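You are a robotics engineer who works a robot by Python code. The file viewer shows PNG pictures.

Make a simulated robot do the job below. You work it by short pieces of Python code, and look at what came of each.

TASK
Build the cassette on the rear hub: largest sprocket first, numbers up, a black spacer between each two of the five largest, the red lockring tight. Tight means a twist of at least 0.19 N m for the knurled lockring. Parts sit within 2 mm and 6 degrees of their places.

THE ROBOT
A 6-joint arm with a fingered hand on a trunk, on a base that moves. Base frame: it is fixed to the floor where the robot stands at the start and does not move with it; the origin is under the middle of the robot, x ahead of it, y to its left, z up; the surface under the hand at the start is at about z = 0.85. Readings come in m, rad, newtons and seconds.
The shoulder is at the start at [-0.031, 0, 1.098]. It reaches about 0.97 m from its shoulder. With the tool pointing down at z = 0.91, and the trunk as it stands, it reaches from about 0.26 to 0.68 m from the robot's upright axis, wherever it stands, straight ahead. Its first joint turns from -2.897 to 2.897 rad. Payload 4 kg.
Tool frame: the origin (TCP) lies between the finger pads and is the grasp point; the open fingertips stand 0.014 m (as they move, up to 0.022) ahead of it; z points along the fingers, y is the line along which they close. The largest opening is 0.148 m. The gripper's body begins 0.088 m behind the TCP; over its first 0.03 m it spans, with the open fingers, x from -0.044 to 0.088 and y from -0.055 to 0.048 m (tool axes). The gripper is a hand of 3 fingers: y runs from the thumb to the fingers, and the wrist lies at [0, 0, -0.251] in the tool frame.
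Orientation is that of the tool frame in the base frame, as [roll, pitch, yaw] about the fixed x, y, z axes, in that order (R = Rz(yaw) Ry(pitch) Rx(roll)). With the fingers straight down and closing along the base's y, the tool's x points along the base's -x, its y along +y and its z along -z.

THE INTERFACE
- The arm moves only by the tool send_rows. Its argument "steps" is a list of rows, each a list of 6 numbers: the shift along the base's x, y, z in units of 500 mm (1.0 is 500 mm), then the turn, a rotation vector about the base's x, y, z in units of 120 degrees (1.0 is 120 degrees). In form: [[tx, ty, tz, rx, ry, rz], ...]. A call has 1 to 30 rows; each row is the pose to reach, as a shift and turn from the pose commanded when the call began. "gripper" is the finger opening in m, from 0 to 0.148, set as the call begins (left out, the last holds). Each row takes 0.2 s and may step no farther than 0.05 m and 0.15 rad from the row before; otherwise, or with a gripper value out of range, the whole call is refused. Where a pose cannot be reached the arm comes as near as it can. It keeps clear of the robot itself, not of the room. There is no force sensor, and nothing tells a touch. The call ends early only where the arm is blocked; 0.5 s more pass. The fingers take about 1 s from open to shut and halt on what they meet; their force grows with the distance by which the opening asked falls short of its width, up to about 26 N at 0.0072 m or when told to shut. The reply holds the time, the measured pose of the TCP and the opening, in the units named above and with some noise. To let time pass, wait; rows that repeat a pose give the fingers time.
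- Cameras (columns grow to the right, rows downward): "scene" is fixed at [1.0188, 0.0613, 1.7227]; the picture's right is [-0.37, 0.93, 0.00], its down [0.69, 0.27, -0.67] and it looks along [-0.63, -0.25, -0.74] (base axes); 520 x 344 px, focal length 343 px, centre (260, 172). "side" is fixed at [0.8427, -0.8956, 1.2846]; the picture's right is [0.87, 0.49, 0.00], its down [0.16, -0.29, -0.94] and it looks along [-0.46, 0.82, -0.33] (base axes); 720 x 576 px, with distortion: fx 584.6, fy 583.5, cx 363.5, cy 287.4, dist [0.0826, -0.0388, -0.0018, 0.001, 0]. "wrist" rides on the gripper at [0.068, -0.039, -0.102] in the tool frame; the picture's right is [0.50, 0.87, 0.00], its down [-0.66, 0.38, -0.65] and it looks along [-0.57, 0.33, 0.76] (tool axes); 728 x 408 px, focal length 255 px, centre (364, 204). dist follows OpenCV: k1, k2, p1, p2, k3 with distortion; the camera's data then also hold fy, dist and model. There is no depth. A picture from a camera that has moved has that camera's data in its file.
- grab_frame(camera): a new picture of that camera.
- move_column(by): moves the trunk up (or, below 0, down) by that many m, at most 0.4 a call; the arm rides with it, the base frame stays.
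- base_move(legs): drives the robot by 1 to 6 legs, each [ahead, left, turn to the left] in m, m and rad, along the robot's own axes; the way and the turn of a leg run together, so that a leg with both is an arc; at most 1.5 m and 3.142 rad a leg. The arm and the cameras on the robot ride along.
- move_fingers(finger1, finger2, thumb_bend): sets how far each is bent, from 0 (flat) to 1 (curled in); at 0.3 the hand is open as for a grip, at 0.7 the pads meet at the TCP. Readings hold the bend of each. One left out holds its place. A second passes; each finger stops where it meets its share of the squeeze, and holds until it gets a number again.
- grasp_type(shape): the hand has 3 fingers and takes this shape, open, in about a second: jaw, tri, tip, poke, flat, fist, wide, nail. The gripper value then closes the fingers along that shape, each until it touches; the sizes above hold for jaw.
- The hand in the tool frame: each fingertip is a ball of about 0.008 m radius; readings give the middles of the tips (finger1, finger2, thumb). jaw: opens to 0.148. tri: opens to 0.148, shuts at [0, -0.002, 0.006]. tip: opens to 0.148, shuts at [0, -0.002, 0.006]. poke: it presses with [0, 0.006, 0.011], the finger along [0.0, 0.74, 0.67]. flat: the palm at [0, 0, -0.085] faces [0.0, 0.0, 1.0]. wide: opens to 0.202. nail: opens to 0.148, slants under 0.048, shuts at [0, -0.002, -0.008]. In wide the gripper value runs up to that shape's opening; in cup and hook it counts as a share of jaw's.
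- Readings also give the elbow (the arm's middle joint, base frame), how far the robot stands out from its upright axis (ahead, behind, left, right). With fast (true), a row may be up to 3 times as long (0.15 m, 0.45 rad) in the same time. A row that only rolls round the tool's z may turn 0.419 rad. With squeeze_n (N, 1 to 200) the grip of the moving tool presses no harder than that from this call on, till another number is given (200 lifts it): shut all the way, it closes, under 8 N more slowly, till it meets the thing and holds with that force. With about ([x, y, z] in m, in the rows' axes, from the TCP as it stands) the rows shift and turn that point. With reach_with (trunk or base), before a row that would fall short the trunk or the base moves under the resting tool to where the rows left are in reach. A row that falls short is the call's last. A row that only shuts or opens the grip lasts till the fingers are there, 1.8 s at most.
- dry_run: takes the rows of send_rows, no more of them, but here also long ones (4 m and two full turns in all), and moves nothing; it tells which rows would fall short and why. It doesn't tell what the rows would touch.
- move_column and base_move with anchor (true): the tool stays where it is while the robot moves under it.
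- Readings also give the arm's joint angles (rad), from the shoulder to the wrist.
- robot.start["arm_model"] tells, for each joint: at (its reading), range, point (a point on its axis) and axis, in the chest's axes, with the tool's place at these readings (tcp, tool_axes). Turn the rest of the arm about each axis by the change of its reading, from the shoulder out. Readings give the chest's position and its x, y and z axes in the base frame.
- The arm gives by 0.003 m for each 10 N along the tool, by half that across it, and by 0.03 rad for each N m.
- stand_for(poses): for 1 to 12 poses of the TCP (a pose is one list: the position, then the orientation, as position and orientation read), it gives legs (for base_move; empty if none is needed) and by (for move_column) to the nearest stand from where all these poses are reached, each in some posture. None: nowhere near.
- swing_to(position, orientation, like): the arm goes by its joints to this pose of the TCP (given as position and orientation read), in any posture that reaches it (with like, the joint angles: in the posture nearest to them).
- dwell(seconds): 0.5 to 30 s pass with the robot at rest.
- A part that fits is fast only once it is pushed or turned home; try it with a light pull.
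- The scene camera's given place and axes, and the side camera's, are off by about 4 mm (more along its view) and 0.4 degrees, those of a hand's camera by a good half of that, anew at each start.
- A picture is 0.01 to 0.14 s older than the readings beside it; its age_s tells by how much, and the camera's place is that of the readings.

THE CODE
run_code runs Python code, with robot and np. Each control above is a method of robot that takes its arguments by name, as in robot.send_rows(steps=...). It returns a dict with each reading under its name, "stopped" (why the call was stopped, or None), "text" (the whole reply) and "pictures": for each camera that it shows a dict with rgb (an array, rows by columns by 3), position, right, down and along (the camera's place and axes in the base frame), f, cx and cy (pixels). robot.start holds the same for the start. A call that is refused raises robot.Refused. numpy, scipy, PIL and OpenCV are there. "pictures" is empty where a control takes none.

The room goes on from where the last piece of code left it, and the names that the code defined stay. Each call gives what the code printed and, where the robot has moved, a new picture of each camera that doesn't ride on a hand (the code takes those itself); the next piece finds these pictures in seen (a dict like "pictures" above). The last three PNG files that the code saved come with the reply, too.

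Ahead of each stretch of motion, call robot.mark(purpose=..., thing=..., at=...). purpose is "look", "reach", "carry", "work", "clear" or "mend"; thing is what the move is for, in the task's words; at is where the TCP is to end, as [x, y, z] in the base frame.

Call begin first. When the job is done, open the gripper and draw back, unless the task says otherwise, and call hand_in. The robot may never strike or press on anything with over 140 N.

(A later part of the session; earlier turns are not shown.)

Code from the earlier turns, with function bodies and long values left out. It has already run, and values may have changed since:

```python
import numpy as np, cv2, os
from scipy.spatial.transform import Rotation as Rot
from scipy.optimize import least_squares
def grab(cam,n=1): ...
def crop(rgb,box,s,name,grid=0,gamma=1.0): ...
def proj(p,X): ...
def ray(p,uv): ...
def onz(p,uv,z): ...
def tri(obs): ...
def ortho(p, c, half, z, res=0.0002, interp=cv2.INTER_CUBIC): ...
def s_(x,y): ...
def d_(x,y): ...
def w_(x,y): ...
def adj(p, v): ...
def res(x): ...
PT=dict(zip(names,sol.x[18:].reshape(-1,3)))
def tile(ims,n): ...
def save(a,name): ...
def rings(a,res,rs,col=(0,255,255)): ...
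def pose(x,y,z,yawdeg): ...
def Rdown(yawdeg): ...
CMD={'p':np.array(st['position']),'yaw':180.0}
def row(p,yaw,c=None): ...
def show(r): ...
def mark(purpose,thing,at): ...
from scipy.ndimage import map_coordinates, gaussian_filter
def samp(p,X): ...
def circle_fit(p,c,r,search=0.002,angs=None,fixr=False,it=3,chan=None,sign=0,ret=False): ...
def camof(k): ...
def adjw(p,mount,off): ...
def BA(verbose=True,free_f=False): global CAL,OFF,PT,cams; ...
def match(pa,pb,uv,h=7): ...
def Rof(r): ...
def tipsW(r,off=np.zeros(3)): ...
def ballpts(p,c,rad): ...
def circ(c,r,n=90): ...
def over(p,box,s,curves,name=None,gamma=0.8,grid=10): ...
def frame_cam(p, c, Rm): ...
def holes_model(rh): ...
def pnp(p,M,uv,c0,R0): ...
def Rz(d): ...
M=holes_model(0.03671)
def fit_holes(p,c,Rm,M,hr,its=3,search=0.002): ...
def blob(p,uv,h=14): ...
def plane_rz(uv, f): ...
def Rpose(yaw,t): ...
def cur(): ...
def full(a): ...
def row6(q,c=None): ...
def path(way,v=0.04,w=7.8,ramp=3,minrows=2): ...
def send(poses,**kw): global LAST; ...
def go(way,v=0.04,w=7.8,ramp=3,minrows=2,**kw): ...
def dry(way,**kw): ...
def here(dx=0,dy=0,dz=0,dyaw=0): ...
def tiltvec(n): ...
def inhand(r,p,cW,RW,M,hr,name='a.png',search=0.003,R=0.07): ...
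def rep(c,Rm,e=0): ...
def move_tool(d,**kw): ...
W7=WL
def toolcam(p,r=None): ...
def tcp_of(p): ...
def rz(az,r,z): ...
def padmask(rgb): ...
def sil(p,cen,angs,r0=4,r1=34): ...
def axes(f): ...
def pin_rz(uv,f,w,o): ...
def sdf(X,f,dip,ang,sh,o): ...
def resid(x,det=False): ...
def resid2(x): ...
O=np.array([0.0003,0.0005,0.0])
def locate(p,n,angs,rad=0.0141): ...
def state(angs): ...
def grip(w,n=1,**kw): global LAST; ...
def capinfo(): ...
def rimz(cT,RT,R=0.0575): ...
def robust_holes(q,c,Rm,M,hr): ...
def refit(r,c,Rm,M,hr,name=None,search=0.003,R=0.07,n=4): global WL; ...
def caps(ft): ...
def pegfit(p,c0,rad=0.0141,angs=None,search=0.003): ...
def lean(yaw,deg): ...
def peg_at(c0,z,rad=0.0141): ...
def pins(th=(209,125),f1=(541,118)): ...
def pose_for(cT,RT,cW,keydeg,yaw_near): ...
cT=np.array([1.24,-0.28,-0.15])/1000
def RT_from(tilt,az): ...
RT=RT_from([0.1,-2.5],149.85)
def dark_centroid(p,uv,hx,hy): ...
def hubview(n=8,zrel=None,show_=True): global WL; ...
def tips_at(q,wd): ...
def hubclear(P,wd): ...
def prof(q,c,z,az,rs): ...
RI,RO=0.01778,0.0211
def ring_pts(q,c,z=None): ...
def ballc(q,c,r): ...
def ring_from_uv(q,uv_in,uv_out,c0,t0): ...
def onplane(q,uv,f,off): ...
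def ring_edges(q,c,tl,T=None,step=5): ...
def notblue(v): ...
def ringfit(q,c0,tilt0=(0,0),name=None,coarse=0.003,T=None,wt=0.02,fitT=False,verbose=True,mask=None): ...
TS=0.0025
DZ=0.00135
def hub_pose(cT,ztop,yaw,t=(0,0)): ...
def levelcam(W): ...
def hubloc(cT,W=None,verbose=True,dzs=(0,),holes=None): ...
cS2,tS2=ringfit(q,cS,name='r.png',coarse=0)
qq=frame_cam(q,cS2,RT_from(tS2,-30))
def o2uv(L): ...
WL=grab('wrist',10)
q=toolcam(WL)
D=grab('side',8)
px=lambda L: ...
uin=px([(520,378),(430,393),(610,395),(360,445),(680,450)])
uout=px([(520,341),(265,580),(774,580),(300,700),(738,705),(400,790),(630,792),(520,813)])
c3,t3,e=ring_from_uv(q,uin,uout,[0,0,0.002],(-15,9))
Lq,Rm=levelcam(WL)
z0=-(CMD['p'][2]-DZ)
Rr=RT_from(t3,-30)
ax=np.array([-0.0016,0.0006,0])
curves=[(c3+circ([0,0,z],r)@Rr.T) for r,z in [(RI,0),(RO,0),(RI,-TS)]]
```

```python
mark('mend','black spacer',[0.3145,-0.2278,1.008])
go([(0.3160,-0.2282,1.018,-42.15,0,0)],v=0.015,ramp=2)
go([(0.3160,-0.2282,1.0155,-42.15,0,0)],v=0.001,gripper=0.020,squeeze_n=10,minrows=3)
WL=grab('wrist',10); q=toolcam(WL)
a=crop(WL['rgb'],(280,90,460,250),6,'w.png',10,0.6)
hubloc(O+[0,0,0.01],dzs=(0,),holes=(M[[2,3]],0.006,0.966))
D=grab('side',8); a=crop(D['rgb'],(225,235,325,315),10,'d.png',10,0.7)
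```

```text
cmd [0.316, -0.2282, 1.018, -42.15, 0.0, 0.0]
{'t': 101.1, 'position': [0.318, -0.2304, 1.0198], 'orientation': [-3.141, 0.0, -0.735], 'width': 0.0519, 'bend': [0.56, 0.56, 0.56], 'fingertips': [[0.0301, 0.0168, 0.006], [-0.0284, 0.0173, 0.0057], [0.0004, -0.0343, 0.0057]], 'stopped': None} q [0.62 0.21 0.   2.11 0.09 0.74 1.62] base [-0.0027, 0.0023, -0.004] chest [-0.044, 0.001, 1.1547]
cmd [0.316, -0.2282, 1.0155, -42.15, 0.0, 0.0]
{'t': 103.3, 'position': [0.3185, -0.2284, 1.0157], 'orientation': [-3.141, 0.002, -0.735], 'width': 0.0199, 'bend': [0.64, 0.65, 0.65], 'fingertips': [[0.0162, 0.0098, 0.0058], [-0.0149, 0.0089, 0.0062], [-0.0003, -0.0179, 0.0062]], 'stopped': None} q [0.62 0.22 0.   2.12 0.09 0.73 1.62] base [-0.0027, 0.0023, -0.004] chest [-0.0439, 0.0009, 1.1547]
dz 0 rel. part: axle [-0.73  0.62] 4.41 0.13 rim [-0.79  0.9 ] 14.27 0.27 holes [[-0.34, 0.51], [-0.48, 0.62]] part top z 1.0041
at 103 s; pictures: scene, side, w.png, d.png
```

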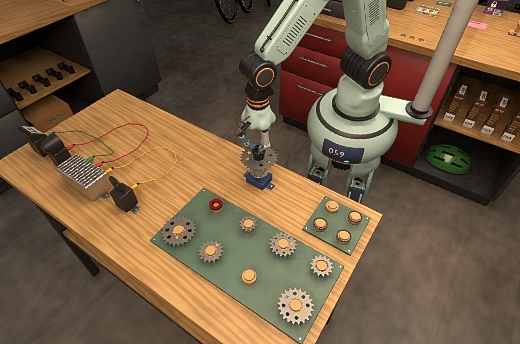

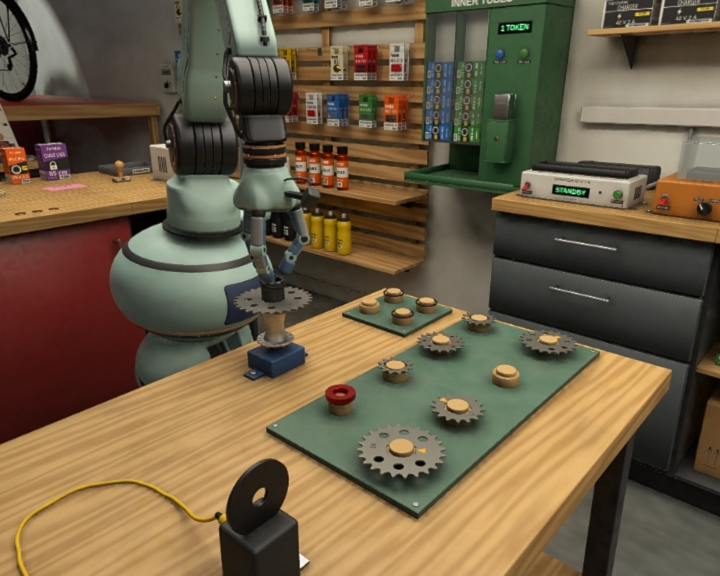

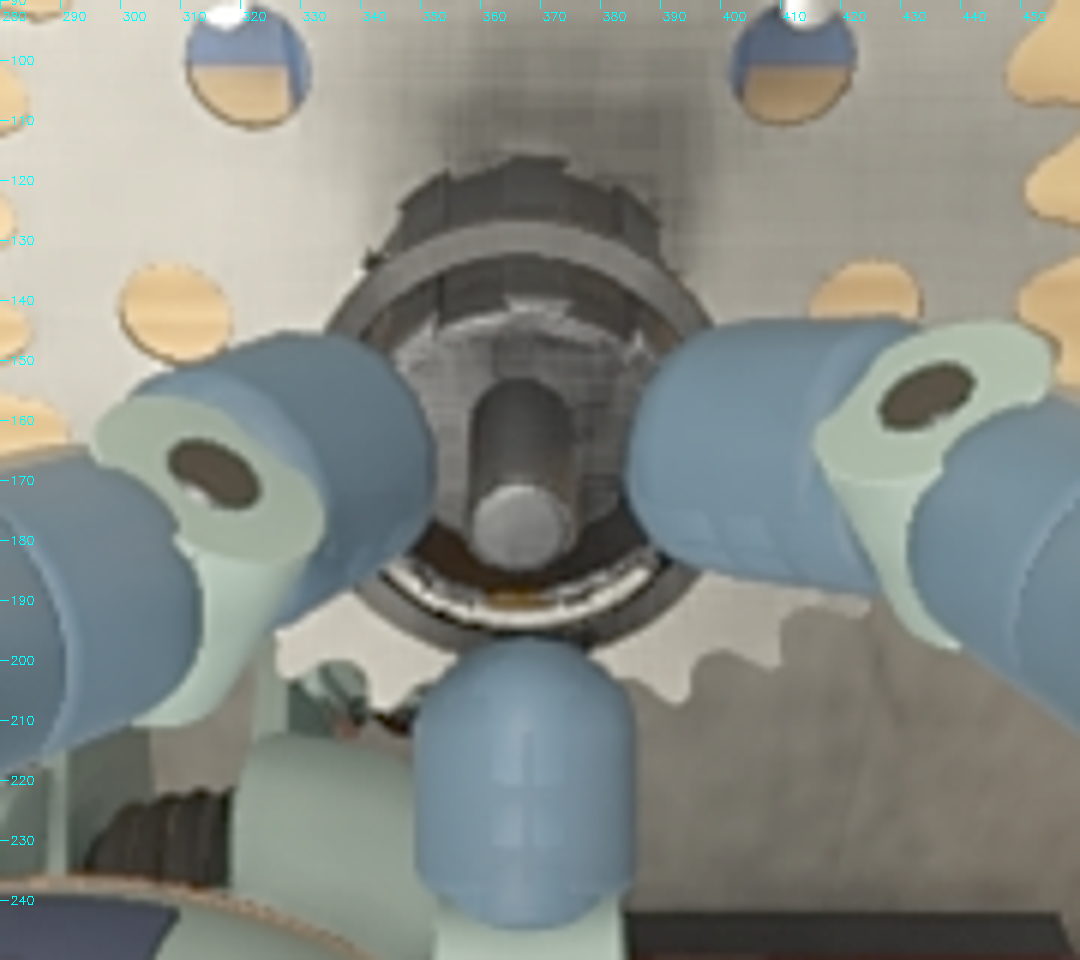

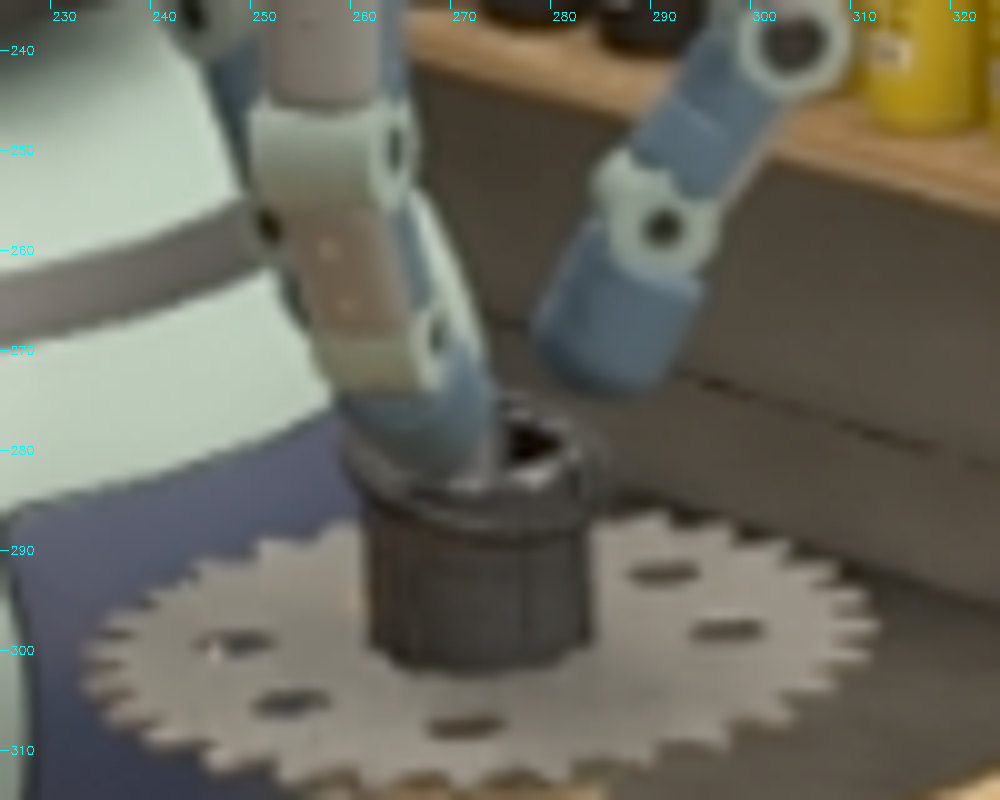

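```python
go([here(-0.002,0.0005,-0.0075)],v=0.0015,ramp=2)
WL=grab('wrist',10); q=toolcam(WL)
a=crop(WL['rgb'],(280,90,460,250),6,'w.png',10,0.6)
hubloc(O+[0,0,0.01],dzs=(0,),holes=(M[[2,3]],0.006,0.966))
D=grab('side',8); a=crop(D['rgb'],(225,235,325,315),10,'d.png',10,0.7)
```

```text
cmd [0.314, -0.2277, 1.008, -42.15, 0.0, 0.0]
{'t': 104.8, 'position': [0.3164, -0.2283, 1.0089], 'orientation': [-3.141, 0.0, -0.735], 'width': 0.02, 'bend': [0.64, 0.65, 0.65], 'fingertips': [[0.0162, 0.0098, 0.0058], [-0.0155, 0.0084, 0.0044], [-0.0003, -0.0179, 0.0062]], 'stopped': None} q [0.62 0.22 0.   2.13 0.09 0.71 1.62] base [-0.0027, 0.0023, -0.004] chest [-0.0439, 0.0008, 1.1547]
dz 0 rel. part: axle [ 1.35 -0.43] 4.4 0.13 rim [ 0.59 -0.33] 13.5 0.33 holes [[1.47, -0.25], [1.34, -0.48]] part top z 0.9966
at 105 s; pictures: scene, side, w.png, d.png
```

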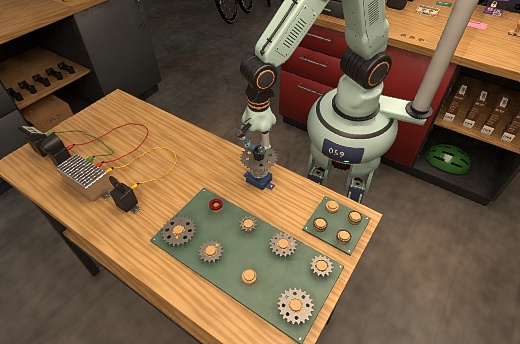

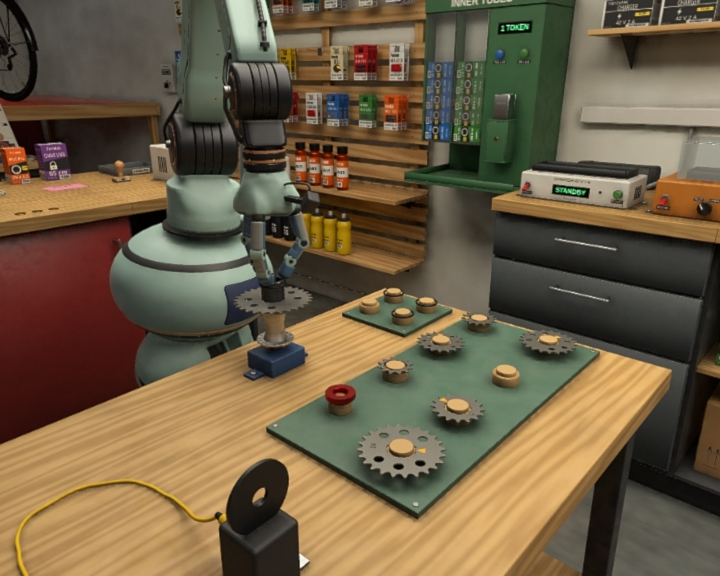

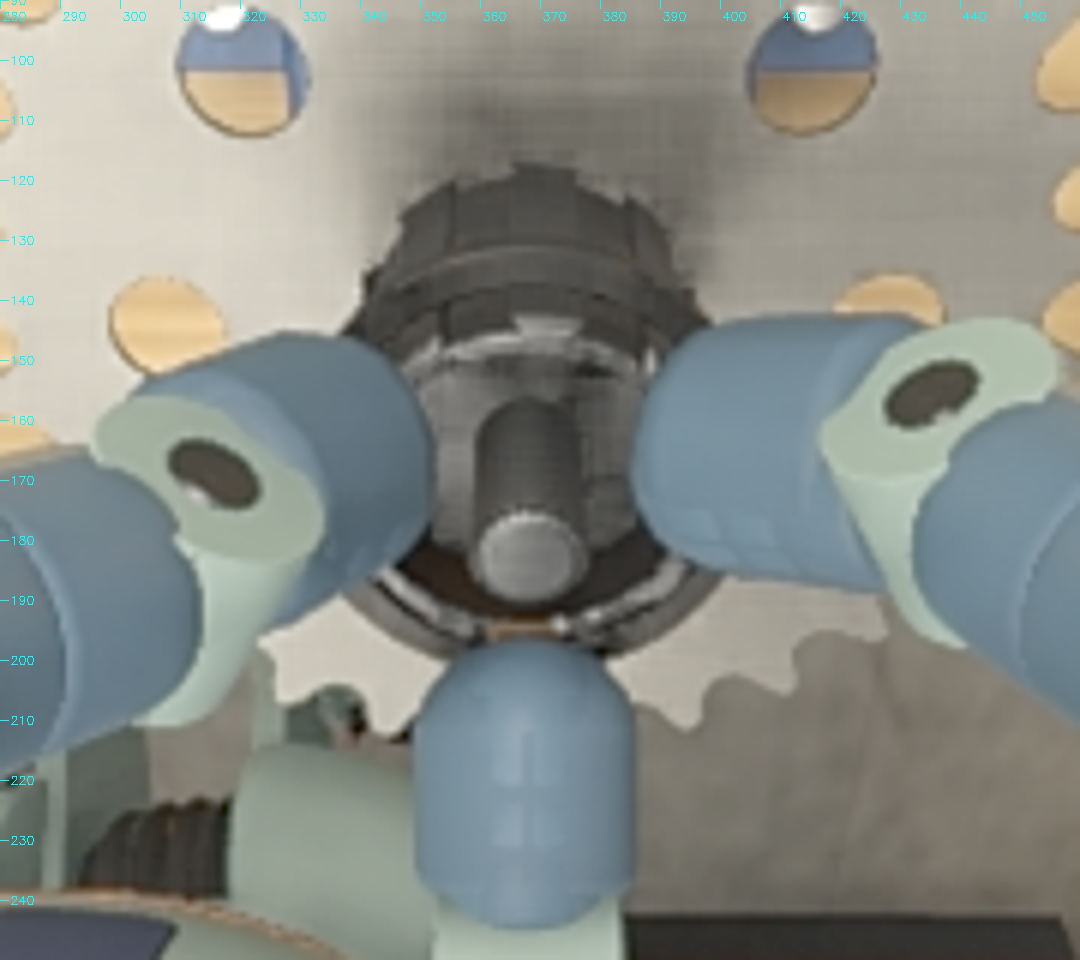

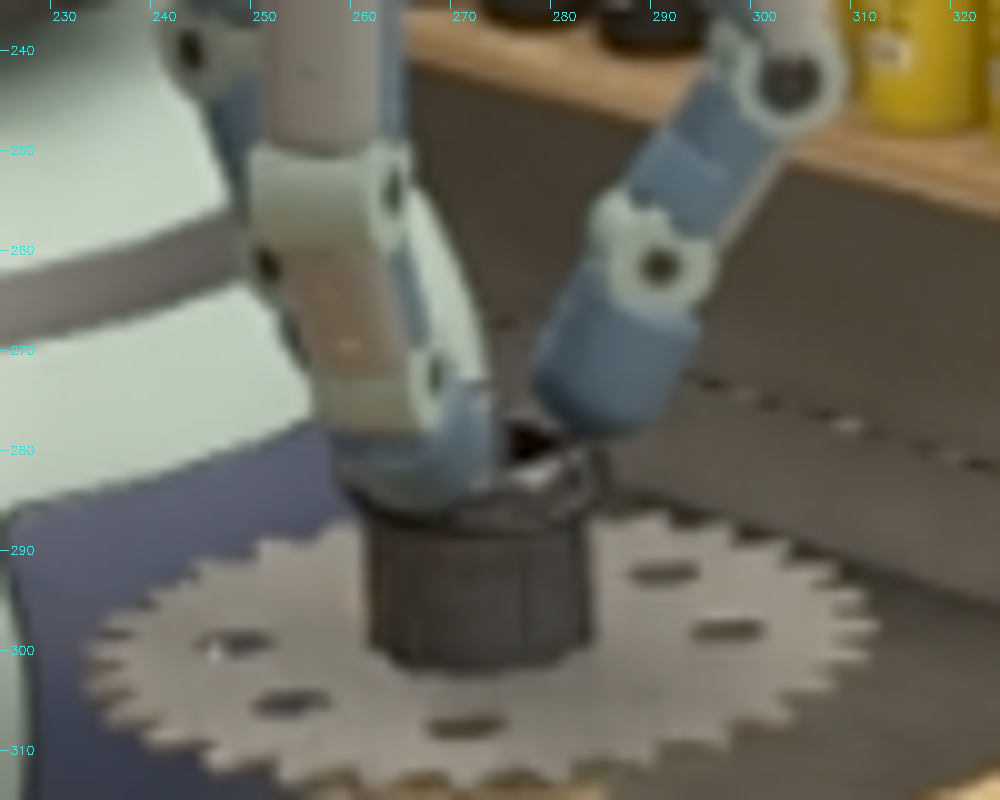

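```python
a=crop(WL['rgb'],(325,115,415,210),11,'w.png',10,0.5)
px=lambda L:np.array(L)/6+[280,90]
uin=px([(530,286),(440,303),(620,300)]); uout=px([(530,243),(440,260),(620,258),(350,600),(400,638),(440,655),(630,652),(680,622),(715,590)])
c3,t3,e=ring_from_uv(q,uin,uout,[0,0,0.012],(-5,3)); print(np.round(c3*1000,2),t3,e)
hubloc(c3,dzs=(-0.0005,0,0.0005),holes=(M[[2,3]],0.006,0.966))
Rr=RT_from(t3,-30); curves=[(c3+circ([0,0,z],r)@Rr.T) for r,z in [(RI,0),(RO,0)]]
over(q,np.array((325,115,415,210)),11,curves,'a.png',0.5)
```

```text
[ 1.89 -0.09 13.77] [-4.50403674  2.41968701] 0.07576500271459148
dz -0.0005 rel. part: axle [-0.59  0.25] 4.42 0.13 rim [-0.1  0.5] 14.69 0.17 holes [[-0.3, 0.31], [-0.39, 0.26]] part top z 0.9934
dz 0 rel. part: axle [-0.23  0.18] 4.4 0.13 rim [-0.99  0.29] 13.5 0.33 holes [[-0.11, 0.37], [-0.24, 0.14]] part top z 0.9929
dz 0.0005 rel. part: axle [0.13 0.12] 4.38 0.13 rim [0.55 0.4 ] 14.55 0.15 holes [[0.09, 0.42], [-0.09, 0.02]] part top z 0.9924
at 105 s; pictures: w.png, a.png
```

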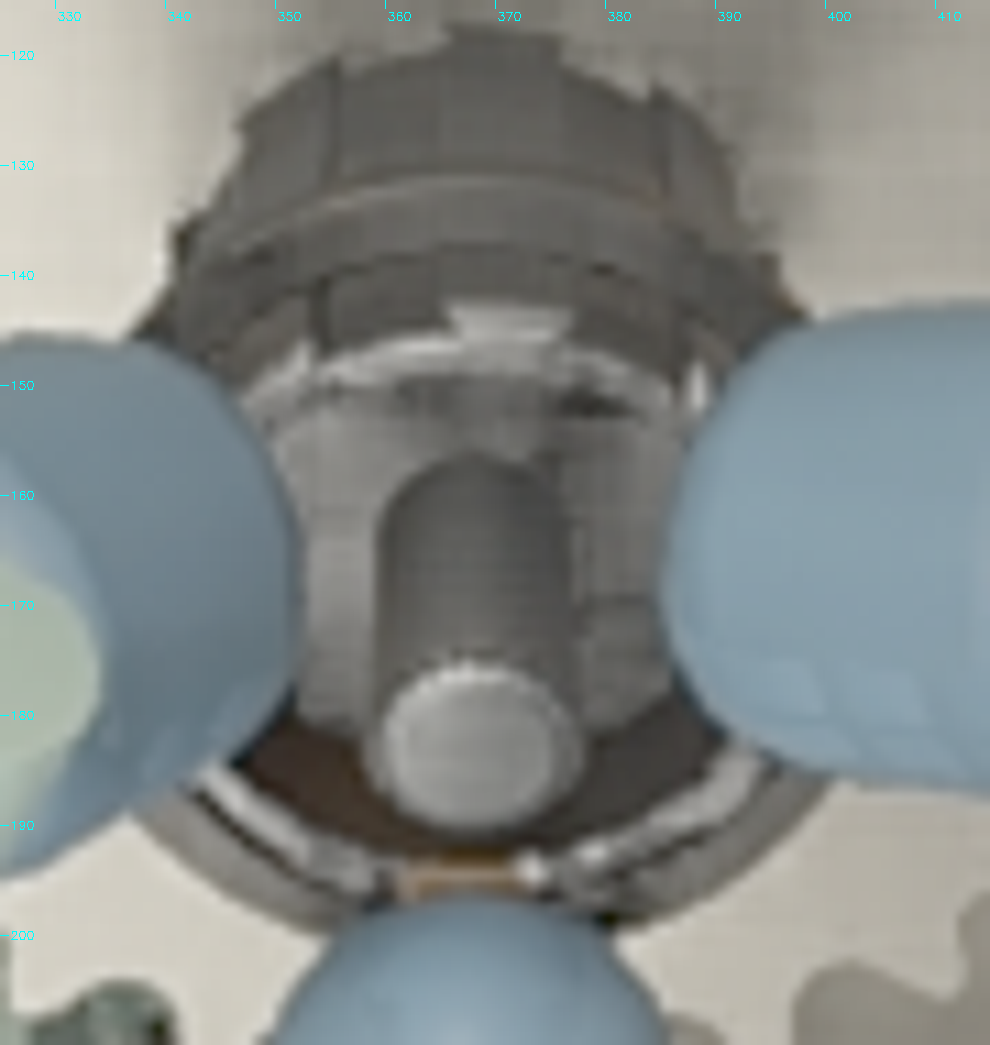

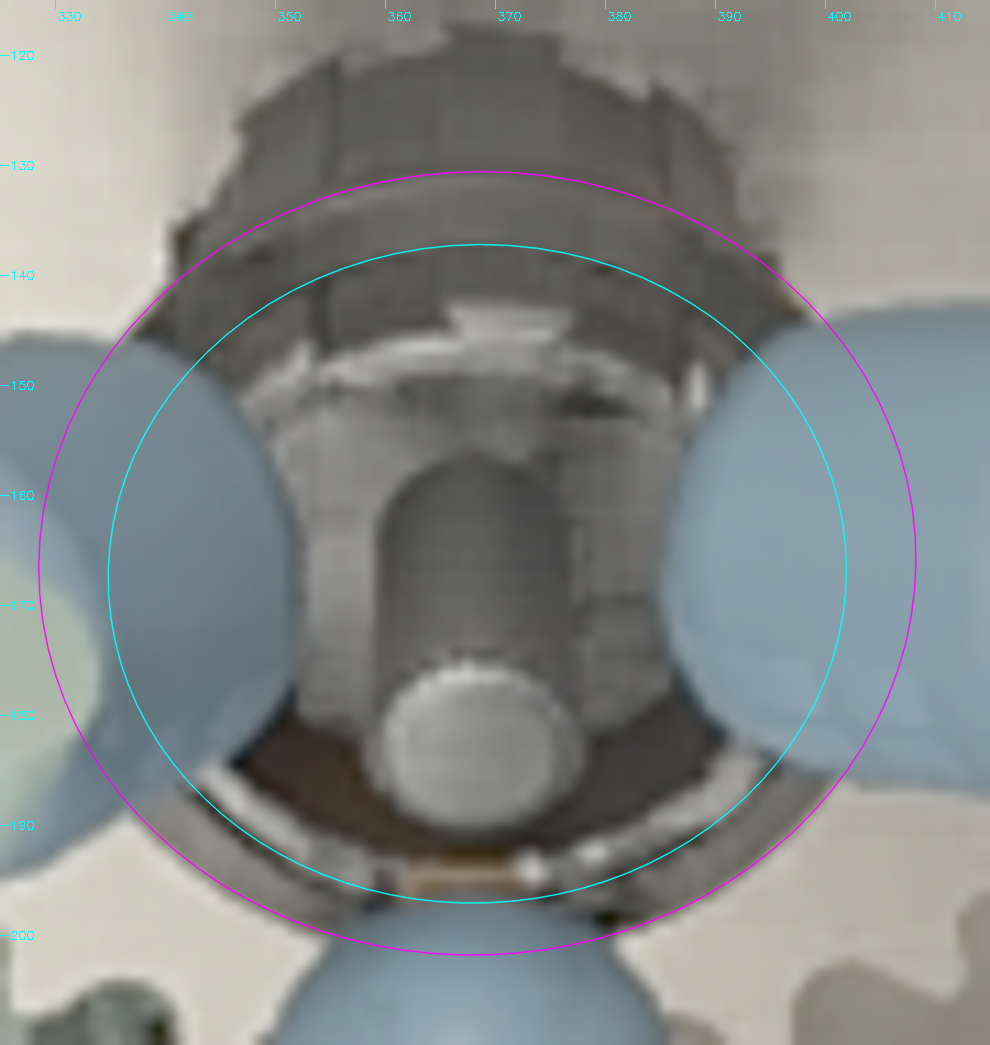

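```python
go([here(0.0011,-0.0004,0.0003),here(0.0011,-0.0004,-0.009)],v=0.002,ramp=3,gripper=0.034)
WL=grab('wrist',10); q=toolcam(WL)
a=crop(WL['rgb'],(280,90,460,250),6,'w.png',10,0.6)
hubloc(O+[0,0,0.01],dzs=(0,),holes=(M[[2,3]],0.006,0.966))
D=grab('side',8); a=crop(D['rgb'],(225,235,325,315),10,'d.png',10,0.7)
```

```text
cmd [0.3151, -0.2281, 0.999, -42.15, 0.0, 0.0]
{'t': 106.9, 'position': [0.3166, -0.2295, 0.9983], 'orientation': [-3.141, 0.002, -0.735], 'width': 0.0341, 'bend': [0.61, 0.61, 0.61], 'fingertips': [[0.0225, 0.0123, 0.0065], [-0.0219, 0.0118, 0.006], [0.0004, -0.025, 0.0062]], 'stopped': None} q [0.62 0.24 0.   2.13 0.1  0.69 1.61] base [-0.0027, 0.0023, -0.004] chest [-0.044, 0.0009, 1.1547]
dz 0 rel. part: axle [0.55 0.49] 4.42 0.1 rim [0.58 0.48] 14.49 0.11 holes [[1.39, 0.39], [0.87, 0.39]] part top z 0.9876
at 107 s; pictures: scene, side, w.png, d.png
```

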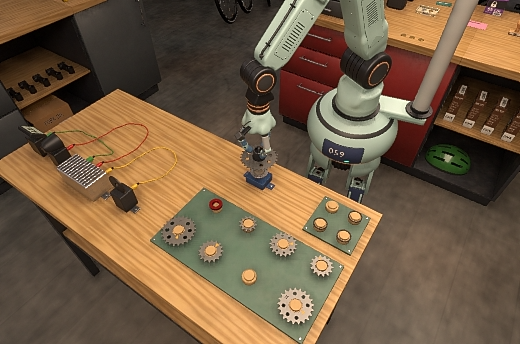

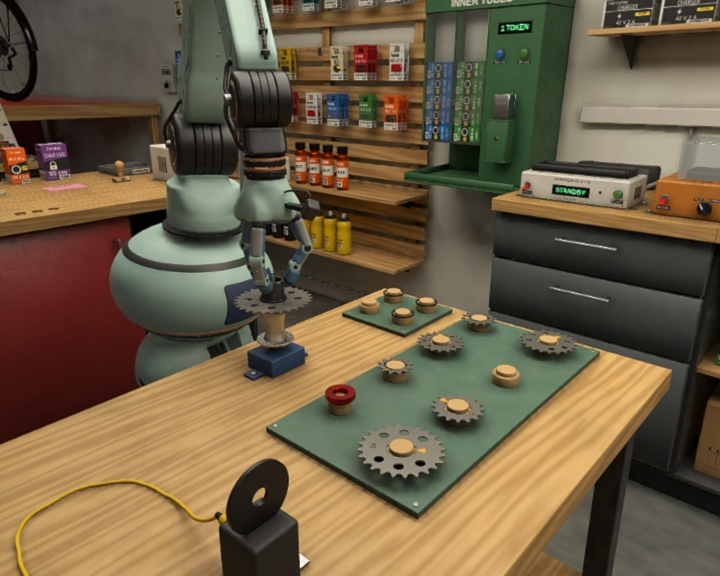

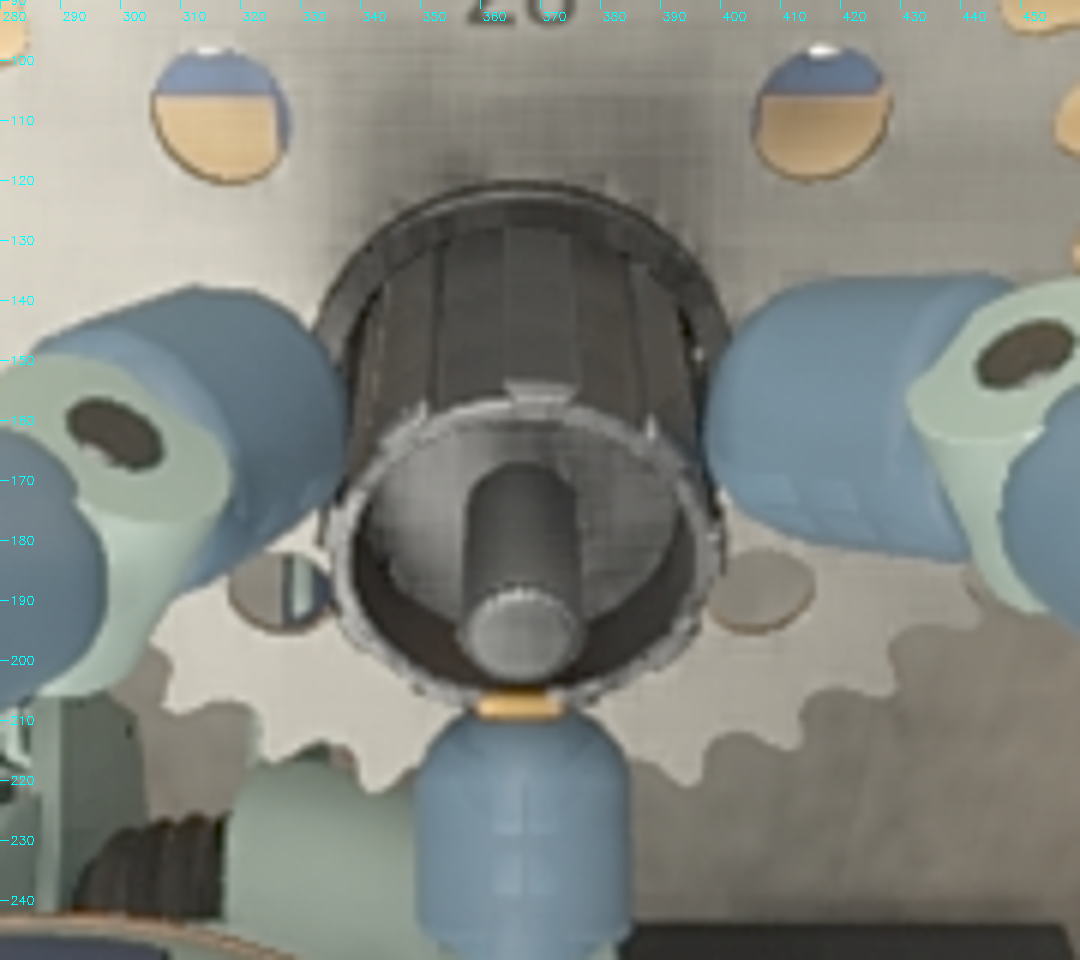

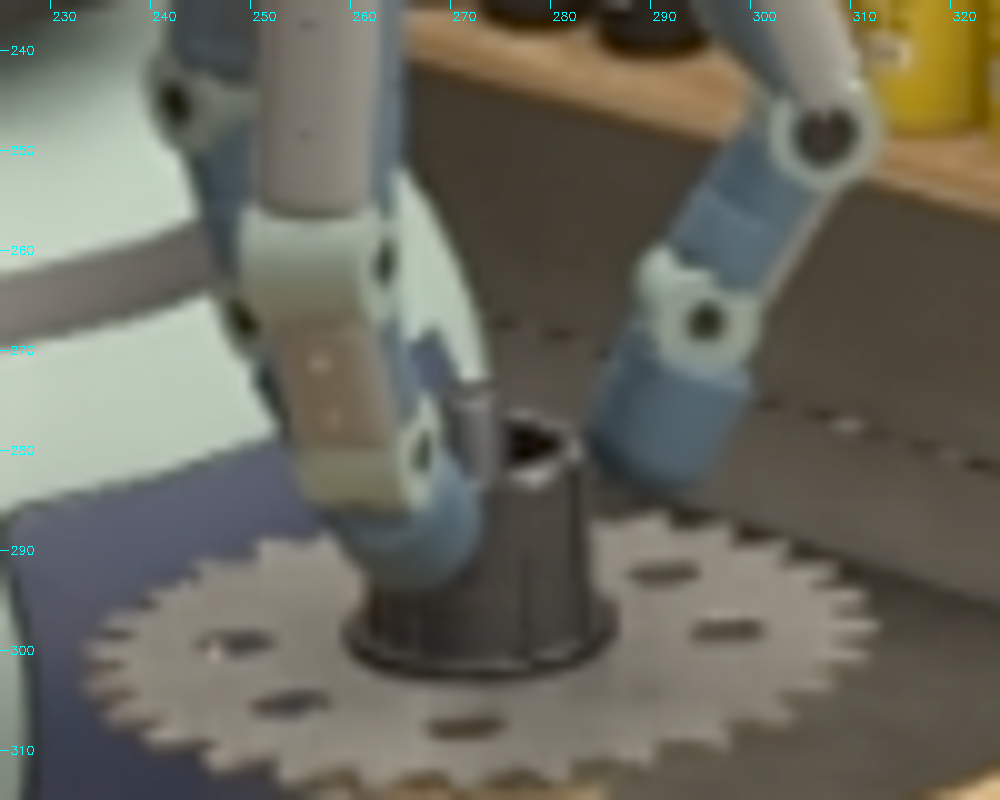

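```python
Lq,Rm=levelcam(WL); z0=-(CMD['p'][2]-DZ)
c28=np.array([0.0008,-0.0001,0.966+z0]); R28=Rz(168)
c28,R28,e=fit_holes(Lq,c28,R28,M[[0,2,3,5]],0.006); print(np.round(c28*1000,2),c28[2]-z0,np.round(np.degrees(R28[:2,2]),2),np.degrees(np.arctan2(R28[1,0],R28[0,0])),e)
# use the peg-side pictures of the 28T for the tooth shape
def polar(qq,r0,r1,a0,a1,z=0,res=0.00005,da=0.05):
    rs=np.arange(r1,r0,-res); an=np.radians(np.arange(a0,a1,da))
    return samp(qq,np.stack([rs[:,None]*np.cos(an),rs[:,None]*np.sin(an),z+0*rs[:,None]*an],-1)),rs,np.degrees(an)
for nm in ['W5','W7','W9','W12']:
    print(nm,tcp_of(globals()[nm])[0])
Wp=W7; qp=toolcam(Wp)
c,Rr=robust_holes(qp,np.array([0.0,0,0.001]),(Rz(18)).T.T@np.eye(3) if False else cT*0+RT,M,0.006)[:2]; rep(c,Rr)
qq=frame_cam(qp,c,Rr); a,rs,an=polar(qq,0.050,0.061,180-38.57,180+38.57); save(a.astype(np.uint8),'a.png')
save(ortho(qq,(0,0),0.07,0,0.00014),'b.png')
```

```text
[  0.94  -0.32 -31.6 ] 0.9660518165489091 [ 0.38 -0.06] 168.33791210769934 0.13229627487148576
W5 [ 0.65079005 -0.12133796  0.87750335]
W7 [ 0.64468671 -0.12258594  0.88521331]
W9 [ 0.64471678 -0.12570456  0.88489231]
W12 [ 0.65290169 -0.11973962  0.88641166]
in tool: centre mm [-1.22  3.49  7.96] tilt deg [-5.44 -1.85] key az 140.71 err 0
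at 107 s; pictures: a.png, b.png
```

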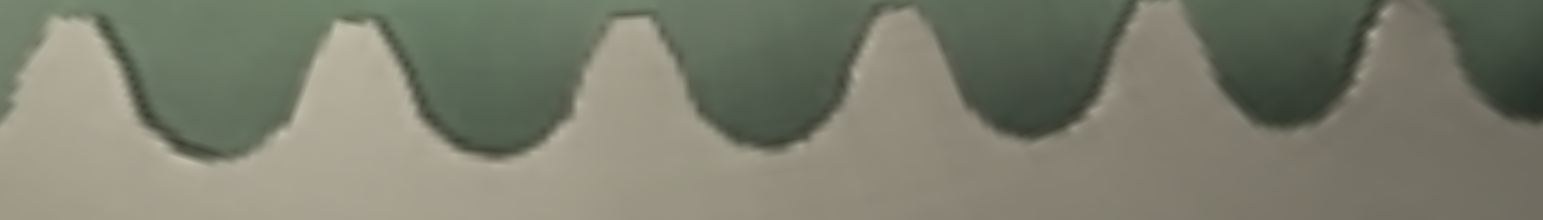

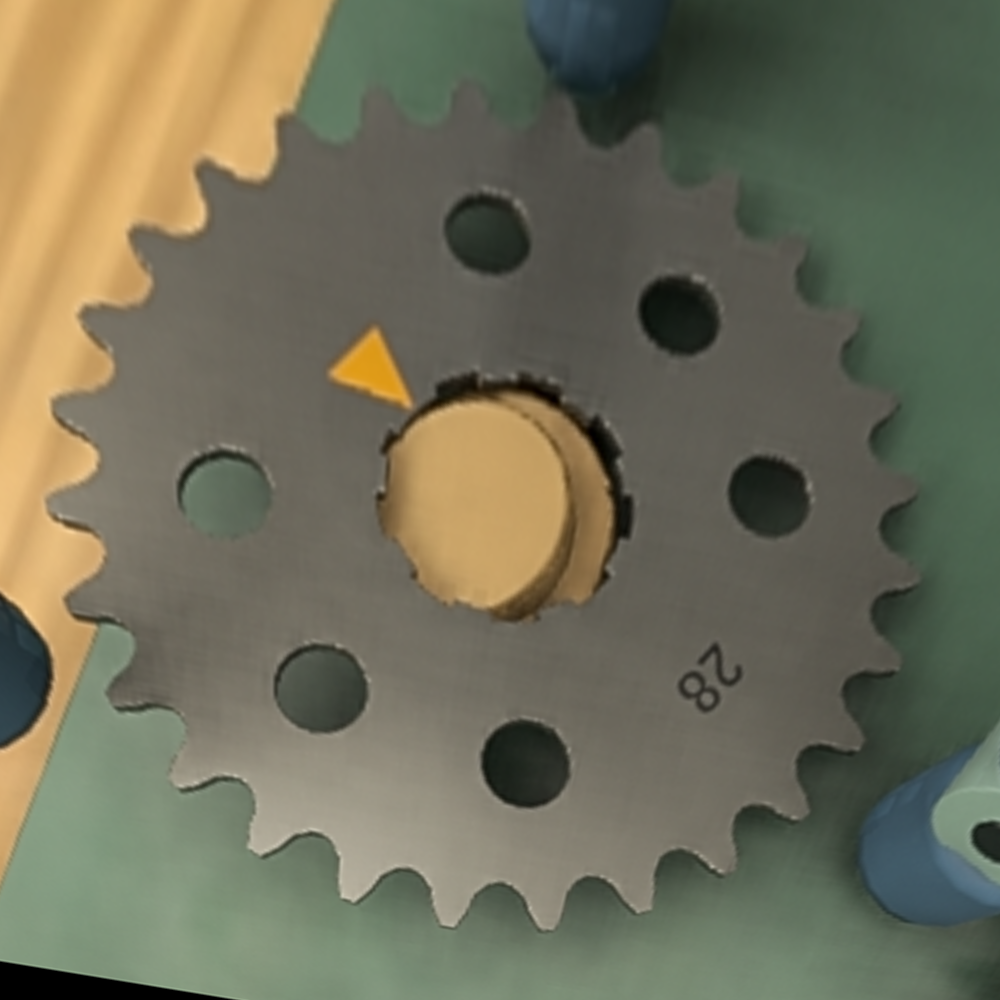

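```python
qq=frame_cam(Lq,c28,R28); a,rs,an=polar(qq,0.050,0.061,180-38.571,180+38.571)
a=a.astype(np.uint8)
def tooth_poly(N,root,tip,wt,wf,hf,n=8):
    # one period, gap centred on angle 0: (s along the pitch circle [mm], dr from the pitch radius [mm])
    P=2*np.pi*0.0127/(2*np.sin(np.pi/N))/N*1000
    t=np.linspace(0,1,n+1); th=np.arccos(1-(hf-root)/RS_)
    arc=np.c_[RS_*np.sin(t*th),root+RS_*(1-np.cos(t*th))]
    fl=np.linspace(arc[-1],[P/2-wt/2,tip],5)[1:]
    h=np.r_[arc,fl,[[P/2,tip]]]
    return np.r_[h[::-1]*[-1,1],h[1:]]
RS_=4.0
Rp=0.0127/(2*np.sin(np.pi/28))
T_=tooth_poly(28,-4.0,1.8,1.6,0,-2.3)
b=cv2.resize(a,None,fx=1,fy=1)
for k in range(-3,4):
    u=(180+k*360/28+np.degrees(T_[:,0]/1000/Rp)-an[0])/0.05; v=(0.061-(Rp+T_[:,1]/1000))/0.00005
    cv2.polylines(b,[np.round(np.c_[u,v]*16).astype(np.int32)],False,(255,0,0),1,cv2.LINE_AA,4)
save(np.r_[a,b],'a.png')
```

```text
at 107 s; pictures: a.png
```

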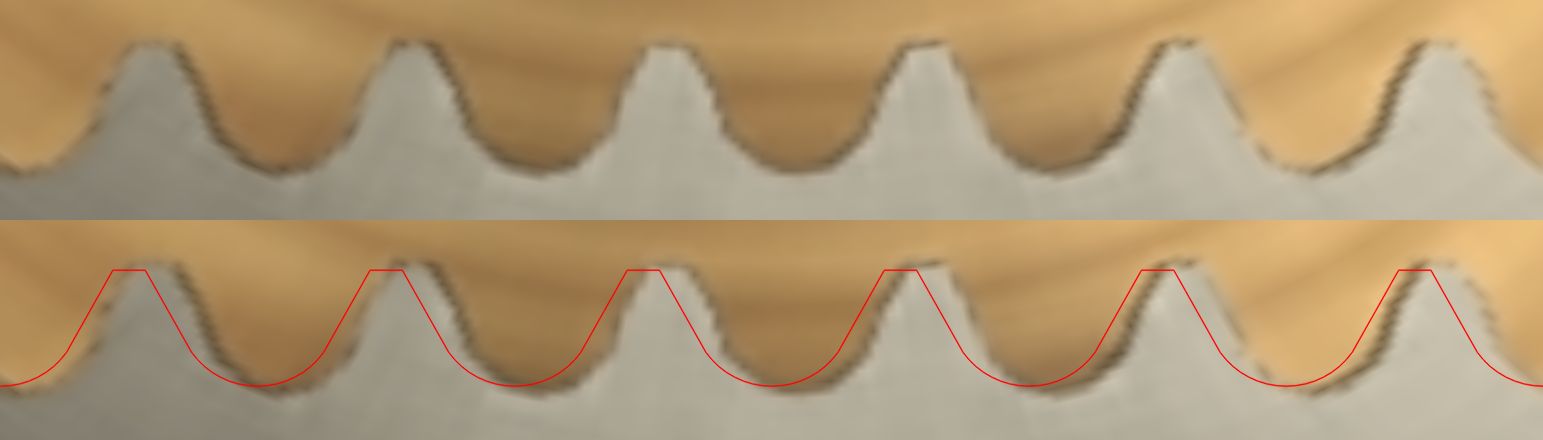

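```python
RS_=4.2
def RP(N): return 0.0127/(2*np.sin(np.pi/N))
def outline(N,ph,prm=(-4.3,2.1,2.1,-2.2),ds=0.7):
    T_=tooth_poly(N,prm[0],prm[1],prm[2],0,prm[3]); Rp=RP(N)
    a=T_[:,0]/1000/Rp; r=Rp+T_[:,1]/1000; P=np.c_[r*np.cos(a),r*np.sin(a)]
    s=np.r_[0,np.cumsum(np.linalg.norm(np.diff(P,axis=0),axis=1))]; n=int(s[-1]*1000/ds); u=np.arange(n)/n*s[-1]
    P=np.c_[np.interp(u,s,P[:,0]),np.interp(u,s,P[:,1])]
    P=np.concatenate([P@Rz(ph+360*k/N)[:2,:2].T for k in range(N)])
    t=np.roll(P,-1,0)-np.roll(P,1,0); t/=np.linalg.norm(t,axis=1,keepdims=True)
    return np.c_[P,0*P[:,0]],np.c_[t[:,1],-t[:,0],0*P[:,0]]
def tooth_phase(qq,N):
    an=np.radians(np.arange(0,360,0.5)); v=samp(qq,np.c_[np.cos(an),np.sin(an),0*an]*(RP(N)-0.0006))
    s=np.abs(v[:,0]-v[:,1])/(v.sum(1)+20)+np.abs(v[:,2]-v[:,1])/(v.sum(1)+20)
    return np.degrees(np.angle((s*np.exp(1j*N*an)).sum()))/N
def teethfit(q,c,Rm,N,ph=None,T=0.002,name=None,searches=(0.0016,0.001,0.0007),fixtilt=False,mask=None,prm=(-4.3,2.1,2.1,-2.2),verbose=True):
    c=np.array(c,float); Rm=Rm.copy()
    if ph is None: ph=tooth_phase(frame_cam(q,c,Rm),N)
    for s_ in searches:
        qq=frame_cam(q,c,Rm); P,Nn=outline(N,ph,prm); V=qq['position']-P; wall=(V*Nn).sum(1)/V[:,2]*T
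        keep=wall<0.00025
        if mask is not None: keep&=mask(np.degrees(np.arctan2(P[:,1],P[:,0])))
        P,Nn=P[keep],Nn[keep]; rs=np.linspace(-s_,s_,31)
        v=samp(qq,P[:,None]+rs[None,:,None]*Nn[:,None]); G=np.linalg.norm(np.gradient(gaussian_filter(v,(0,1.5,0)),axis=1),axis=2)/(2*s_/30*1000)
        i=G.argmax(1); ok=(i>1)&(i<29)&(G.max(1)>14)&notblue(samp(qq,P+0.0015*Nn))&notblue(samp(qq,P-0.001*Nn))
        w=np.maximum(G-0.7*G.max(1,keepdims=True),0); off=(w*rs).sum(1)/(w.sum(1)+1e-9)
        P,Nn,uv=P[ok],Nn[ok],proj(qq,(P+off[:,None]*Nn)[ok])
        def f(x):
            R1=Rm@Rot.from_rotvec([x[3],x[4],0]).as_matrix(); Y=onz(frame_cam(q,x[:3],R1),uv,0)@Rz(np.degrees(x[5]))
            return np.r_[((Y-P)*Nn).sum(1)*1000,x[3:5]*(1e4 if fixtilt else 1)]
        s=least_squares(f,np.r_[c,0,0,0],loss='cauchy',f_scale=0.15,x_scale=[.001]*3+[.02]*3)
        c=s.x[:3]; Rm=Rm@Rot.from_rotvec([s.x[3],s.x[4],0]).as_matrix(); ph+=np.degrees(s.x[5])
    if verbose: rep(c,Rm,float(np.median(np.abs(s.fun)))); print('   phase',round(ph,2),'n',len(P))
    if name:
        R=RP(N)+0.012; qq=frame_cam(q,c,Rm); a=rings(ortho(qq,(0,0),R,0,R/500),R/500,[0.016,0.0175]); P,_=outline(N,ph,prm,0.2)
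        cv2.polylines(a,[np.round((499.5-P[:,[1,0]]/R*500)*16).astype(np.int32)],True,(255,0,255),1,cv2.LINE_AA,4)
        for p_ in onz(qq,uv,0): cv2.circle(a,(int(500-p_[1]/R*500),int(500-p_[0]/R*500)),1,(255,0,0),-1)
        save(a,name)
    return c,Rm,ph
q=toolcam(WL); Lq,Rm=levelcam(WL)
cc,RR=Rm.T@c28,Rm.T@R28; rep(cc,RR)
r_=teethfit(q,cc,RR,28,name='a.png',mask=lambda a:np.abs(a)>120)
for nm in ['W5','W9','W12','W13']:
    qp=toolcam(globals()[nm]); p_,R_=tcp_of(globals()[nm]); c0=R_.T@(np.r_[PT['p28'][:2],0.8785]-p_)
    c,Rr,e=robust_holes(qp,c0,R_.T@Rz(-27),M,0.006); print(nm); rep(c,Rr,e); teethfit(qp,c,Rr,28,name='b.png')
```

```text
in tool: centre mm [ 0.94 -0.36 31.6 ] tilt deg [-0.28  0.27] key az 149.6 err 0
in tool: centre mm [ 0.93 -0.25 30.94] tilt deg [-0.03  0.6 ] key az 149.6 err 0.12
   phase 1.33 n 155
W5
in tool: centre mm [ 0.48 -5.37 -3.44] tilt deg [ 0.46 16.65] key az 151.28 err 0.18
in tool: centre mm [ 0.65 -5.68 -4.05] tilt deg [ 0.41 17.38] key az 151.39 err 0.1
   phase 1.55 n 577
W9
in tool: centre mm [0.51 4.86 5.03] tilt deg [  1.31 -12.21] key az 90.95 err 0.06
in tool: centre mm [0.73 4.69 4.46] tilt deg [  1.43 -12.38] key az 90.95 err 0.11
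   phase 1.43 n 452
W12
in tool: centre mm [ 1.24 -4.32  5.05] tilt deg [0.18 5.5 ] key az 150.8 err 0.02
in tool: centre mm [ 1.34 -4.42  4.64] tilt deg [0.33 5.52] key az 150.79 err 0.11
   phase 1.46 n 513
W13
in tool: centre mm [ -27.02  182.26 -265.86] tilt deg [-0.47 11.12] key az -176.41 err 133.03
in tool: centre mm [  23.87   38.2  -152.7 ] tilt deg [-1.21 25.35] key az -176.51 err 0.06
   phase -36.47 n 43
at 107 s; pictures: a.png, b.png
```

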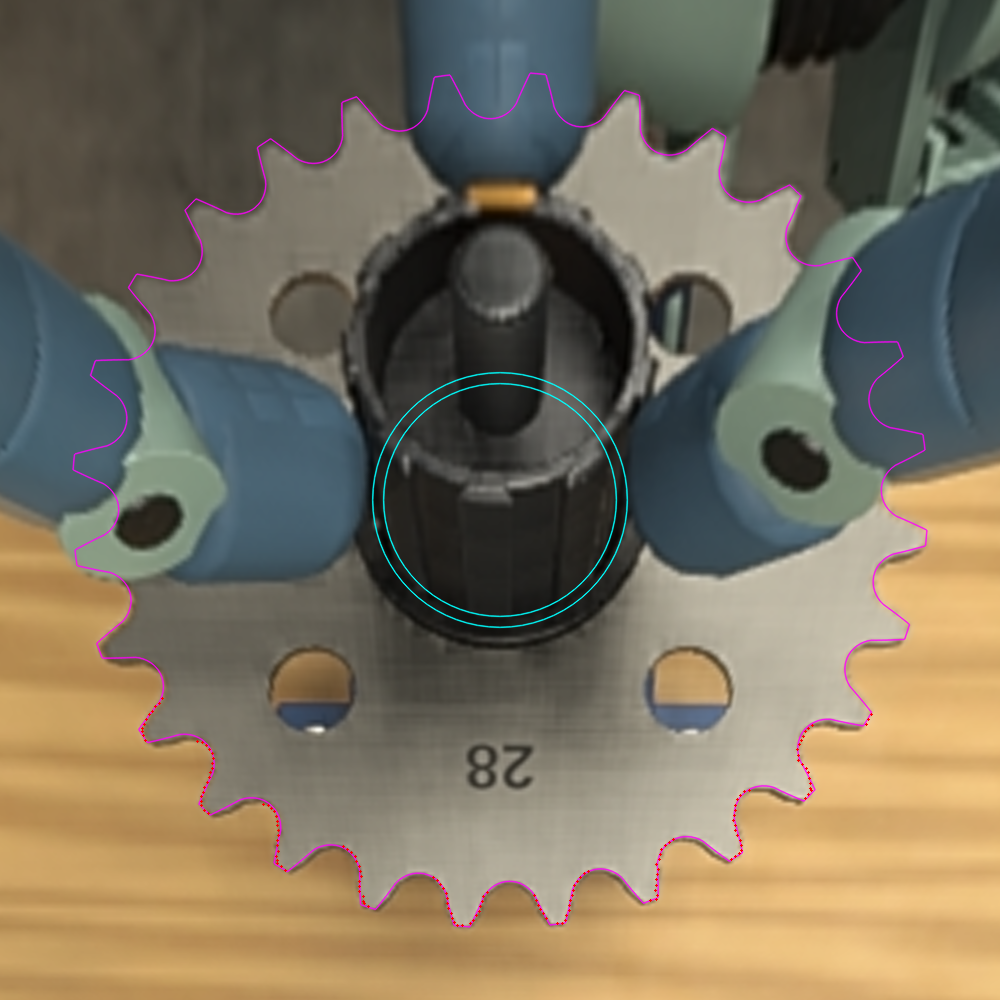

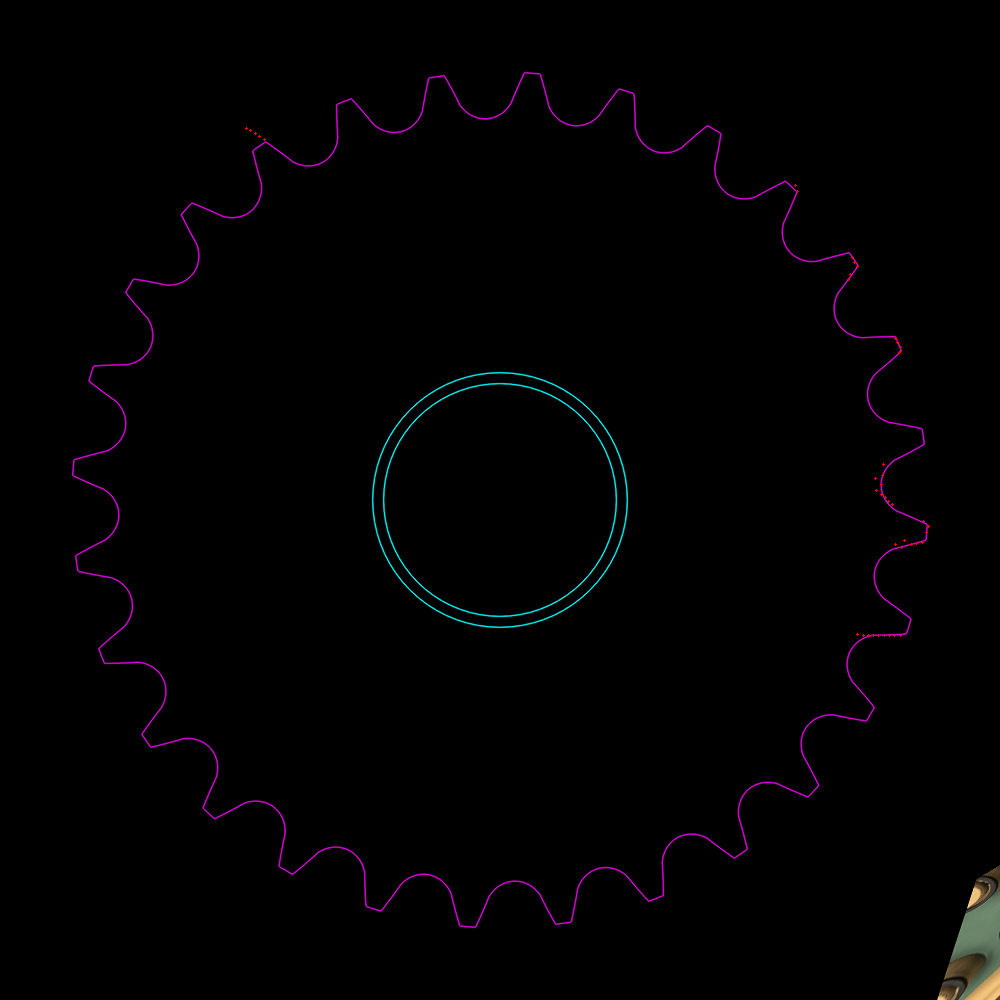

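```python
PRM=(-4.1,2.3,2.2,-2.0)
teethfit.__defaults__=tuple(PRM if d==(-4.3,2.1,2.1,-2.2) else d for d in teethfit.__defaults__)
OFF=np.array([-0.0016,0.0001])   # CMD minus world, xy
def pick_pose(xy,ztop,yaw,ln,cT=(0.0003,-0.0002,0.0013)):
    t=lean(yaw,ln); return np.r_[np.r_[np.array(xy[:2])+OFF,ztop+DZ]-Rpose(yaw,t).apply(cT),yaw,t]
tg=pick_pose(PT['p24'],0.8784,-71,0.7); print(tg)
mark('reach','24T sprocket',tg)
hv=tg+[0,0,0.005,0,0,0]; c0=cur()
way=[(c0[0],c0[1],1.06,-42.15,0,0),(0.45,-0.29,1.04,-57,0,0),(hv[0],hv[1],0.97,*hv[3:]),hv]
P=dry(way); print(hubclear(np.r_[[cur()],P],0.106),hubclear(np.r_[[cur()],P],0.06)); print(np.round(P[:,:4],3))
```

```text
[  0.59718574  -0.36420876   0.88105235 -71.          -0.22789771   0.661863  ]
13 rows every row is in reach
31.8 11.1
[[  0.315  -0.228   1.012 -42.15 ]
 [  0.318  -0.23    1.038 -42.495]
 [  0.35   -0.244   1.052 -46.026]
 [  0.386  -0.261   1.049 -50.003]
 [  0.422  -0.277   1.042 -53.825]
 [  0.457  -0.294   1.032 -57.432]
 [  0.491  -0.311   1.019 -60.832]
 [  0.524  -0.327   1.005 -64.04 ]
 [  0.556  -0.343   0.987 -67.071]
 [  0.584  -0.357   0.962 -69.721]
 [  0.597  -0.364   0.926 -70.946]
 [  0.597  -0.364   0.899 -71.   ]
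 [  0.597  -0.364   0.886 -71.   ]]
at 107 s; pictures: scene, side
```

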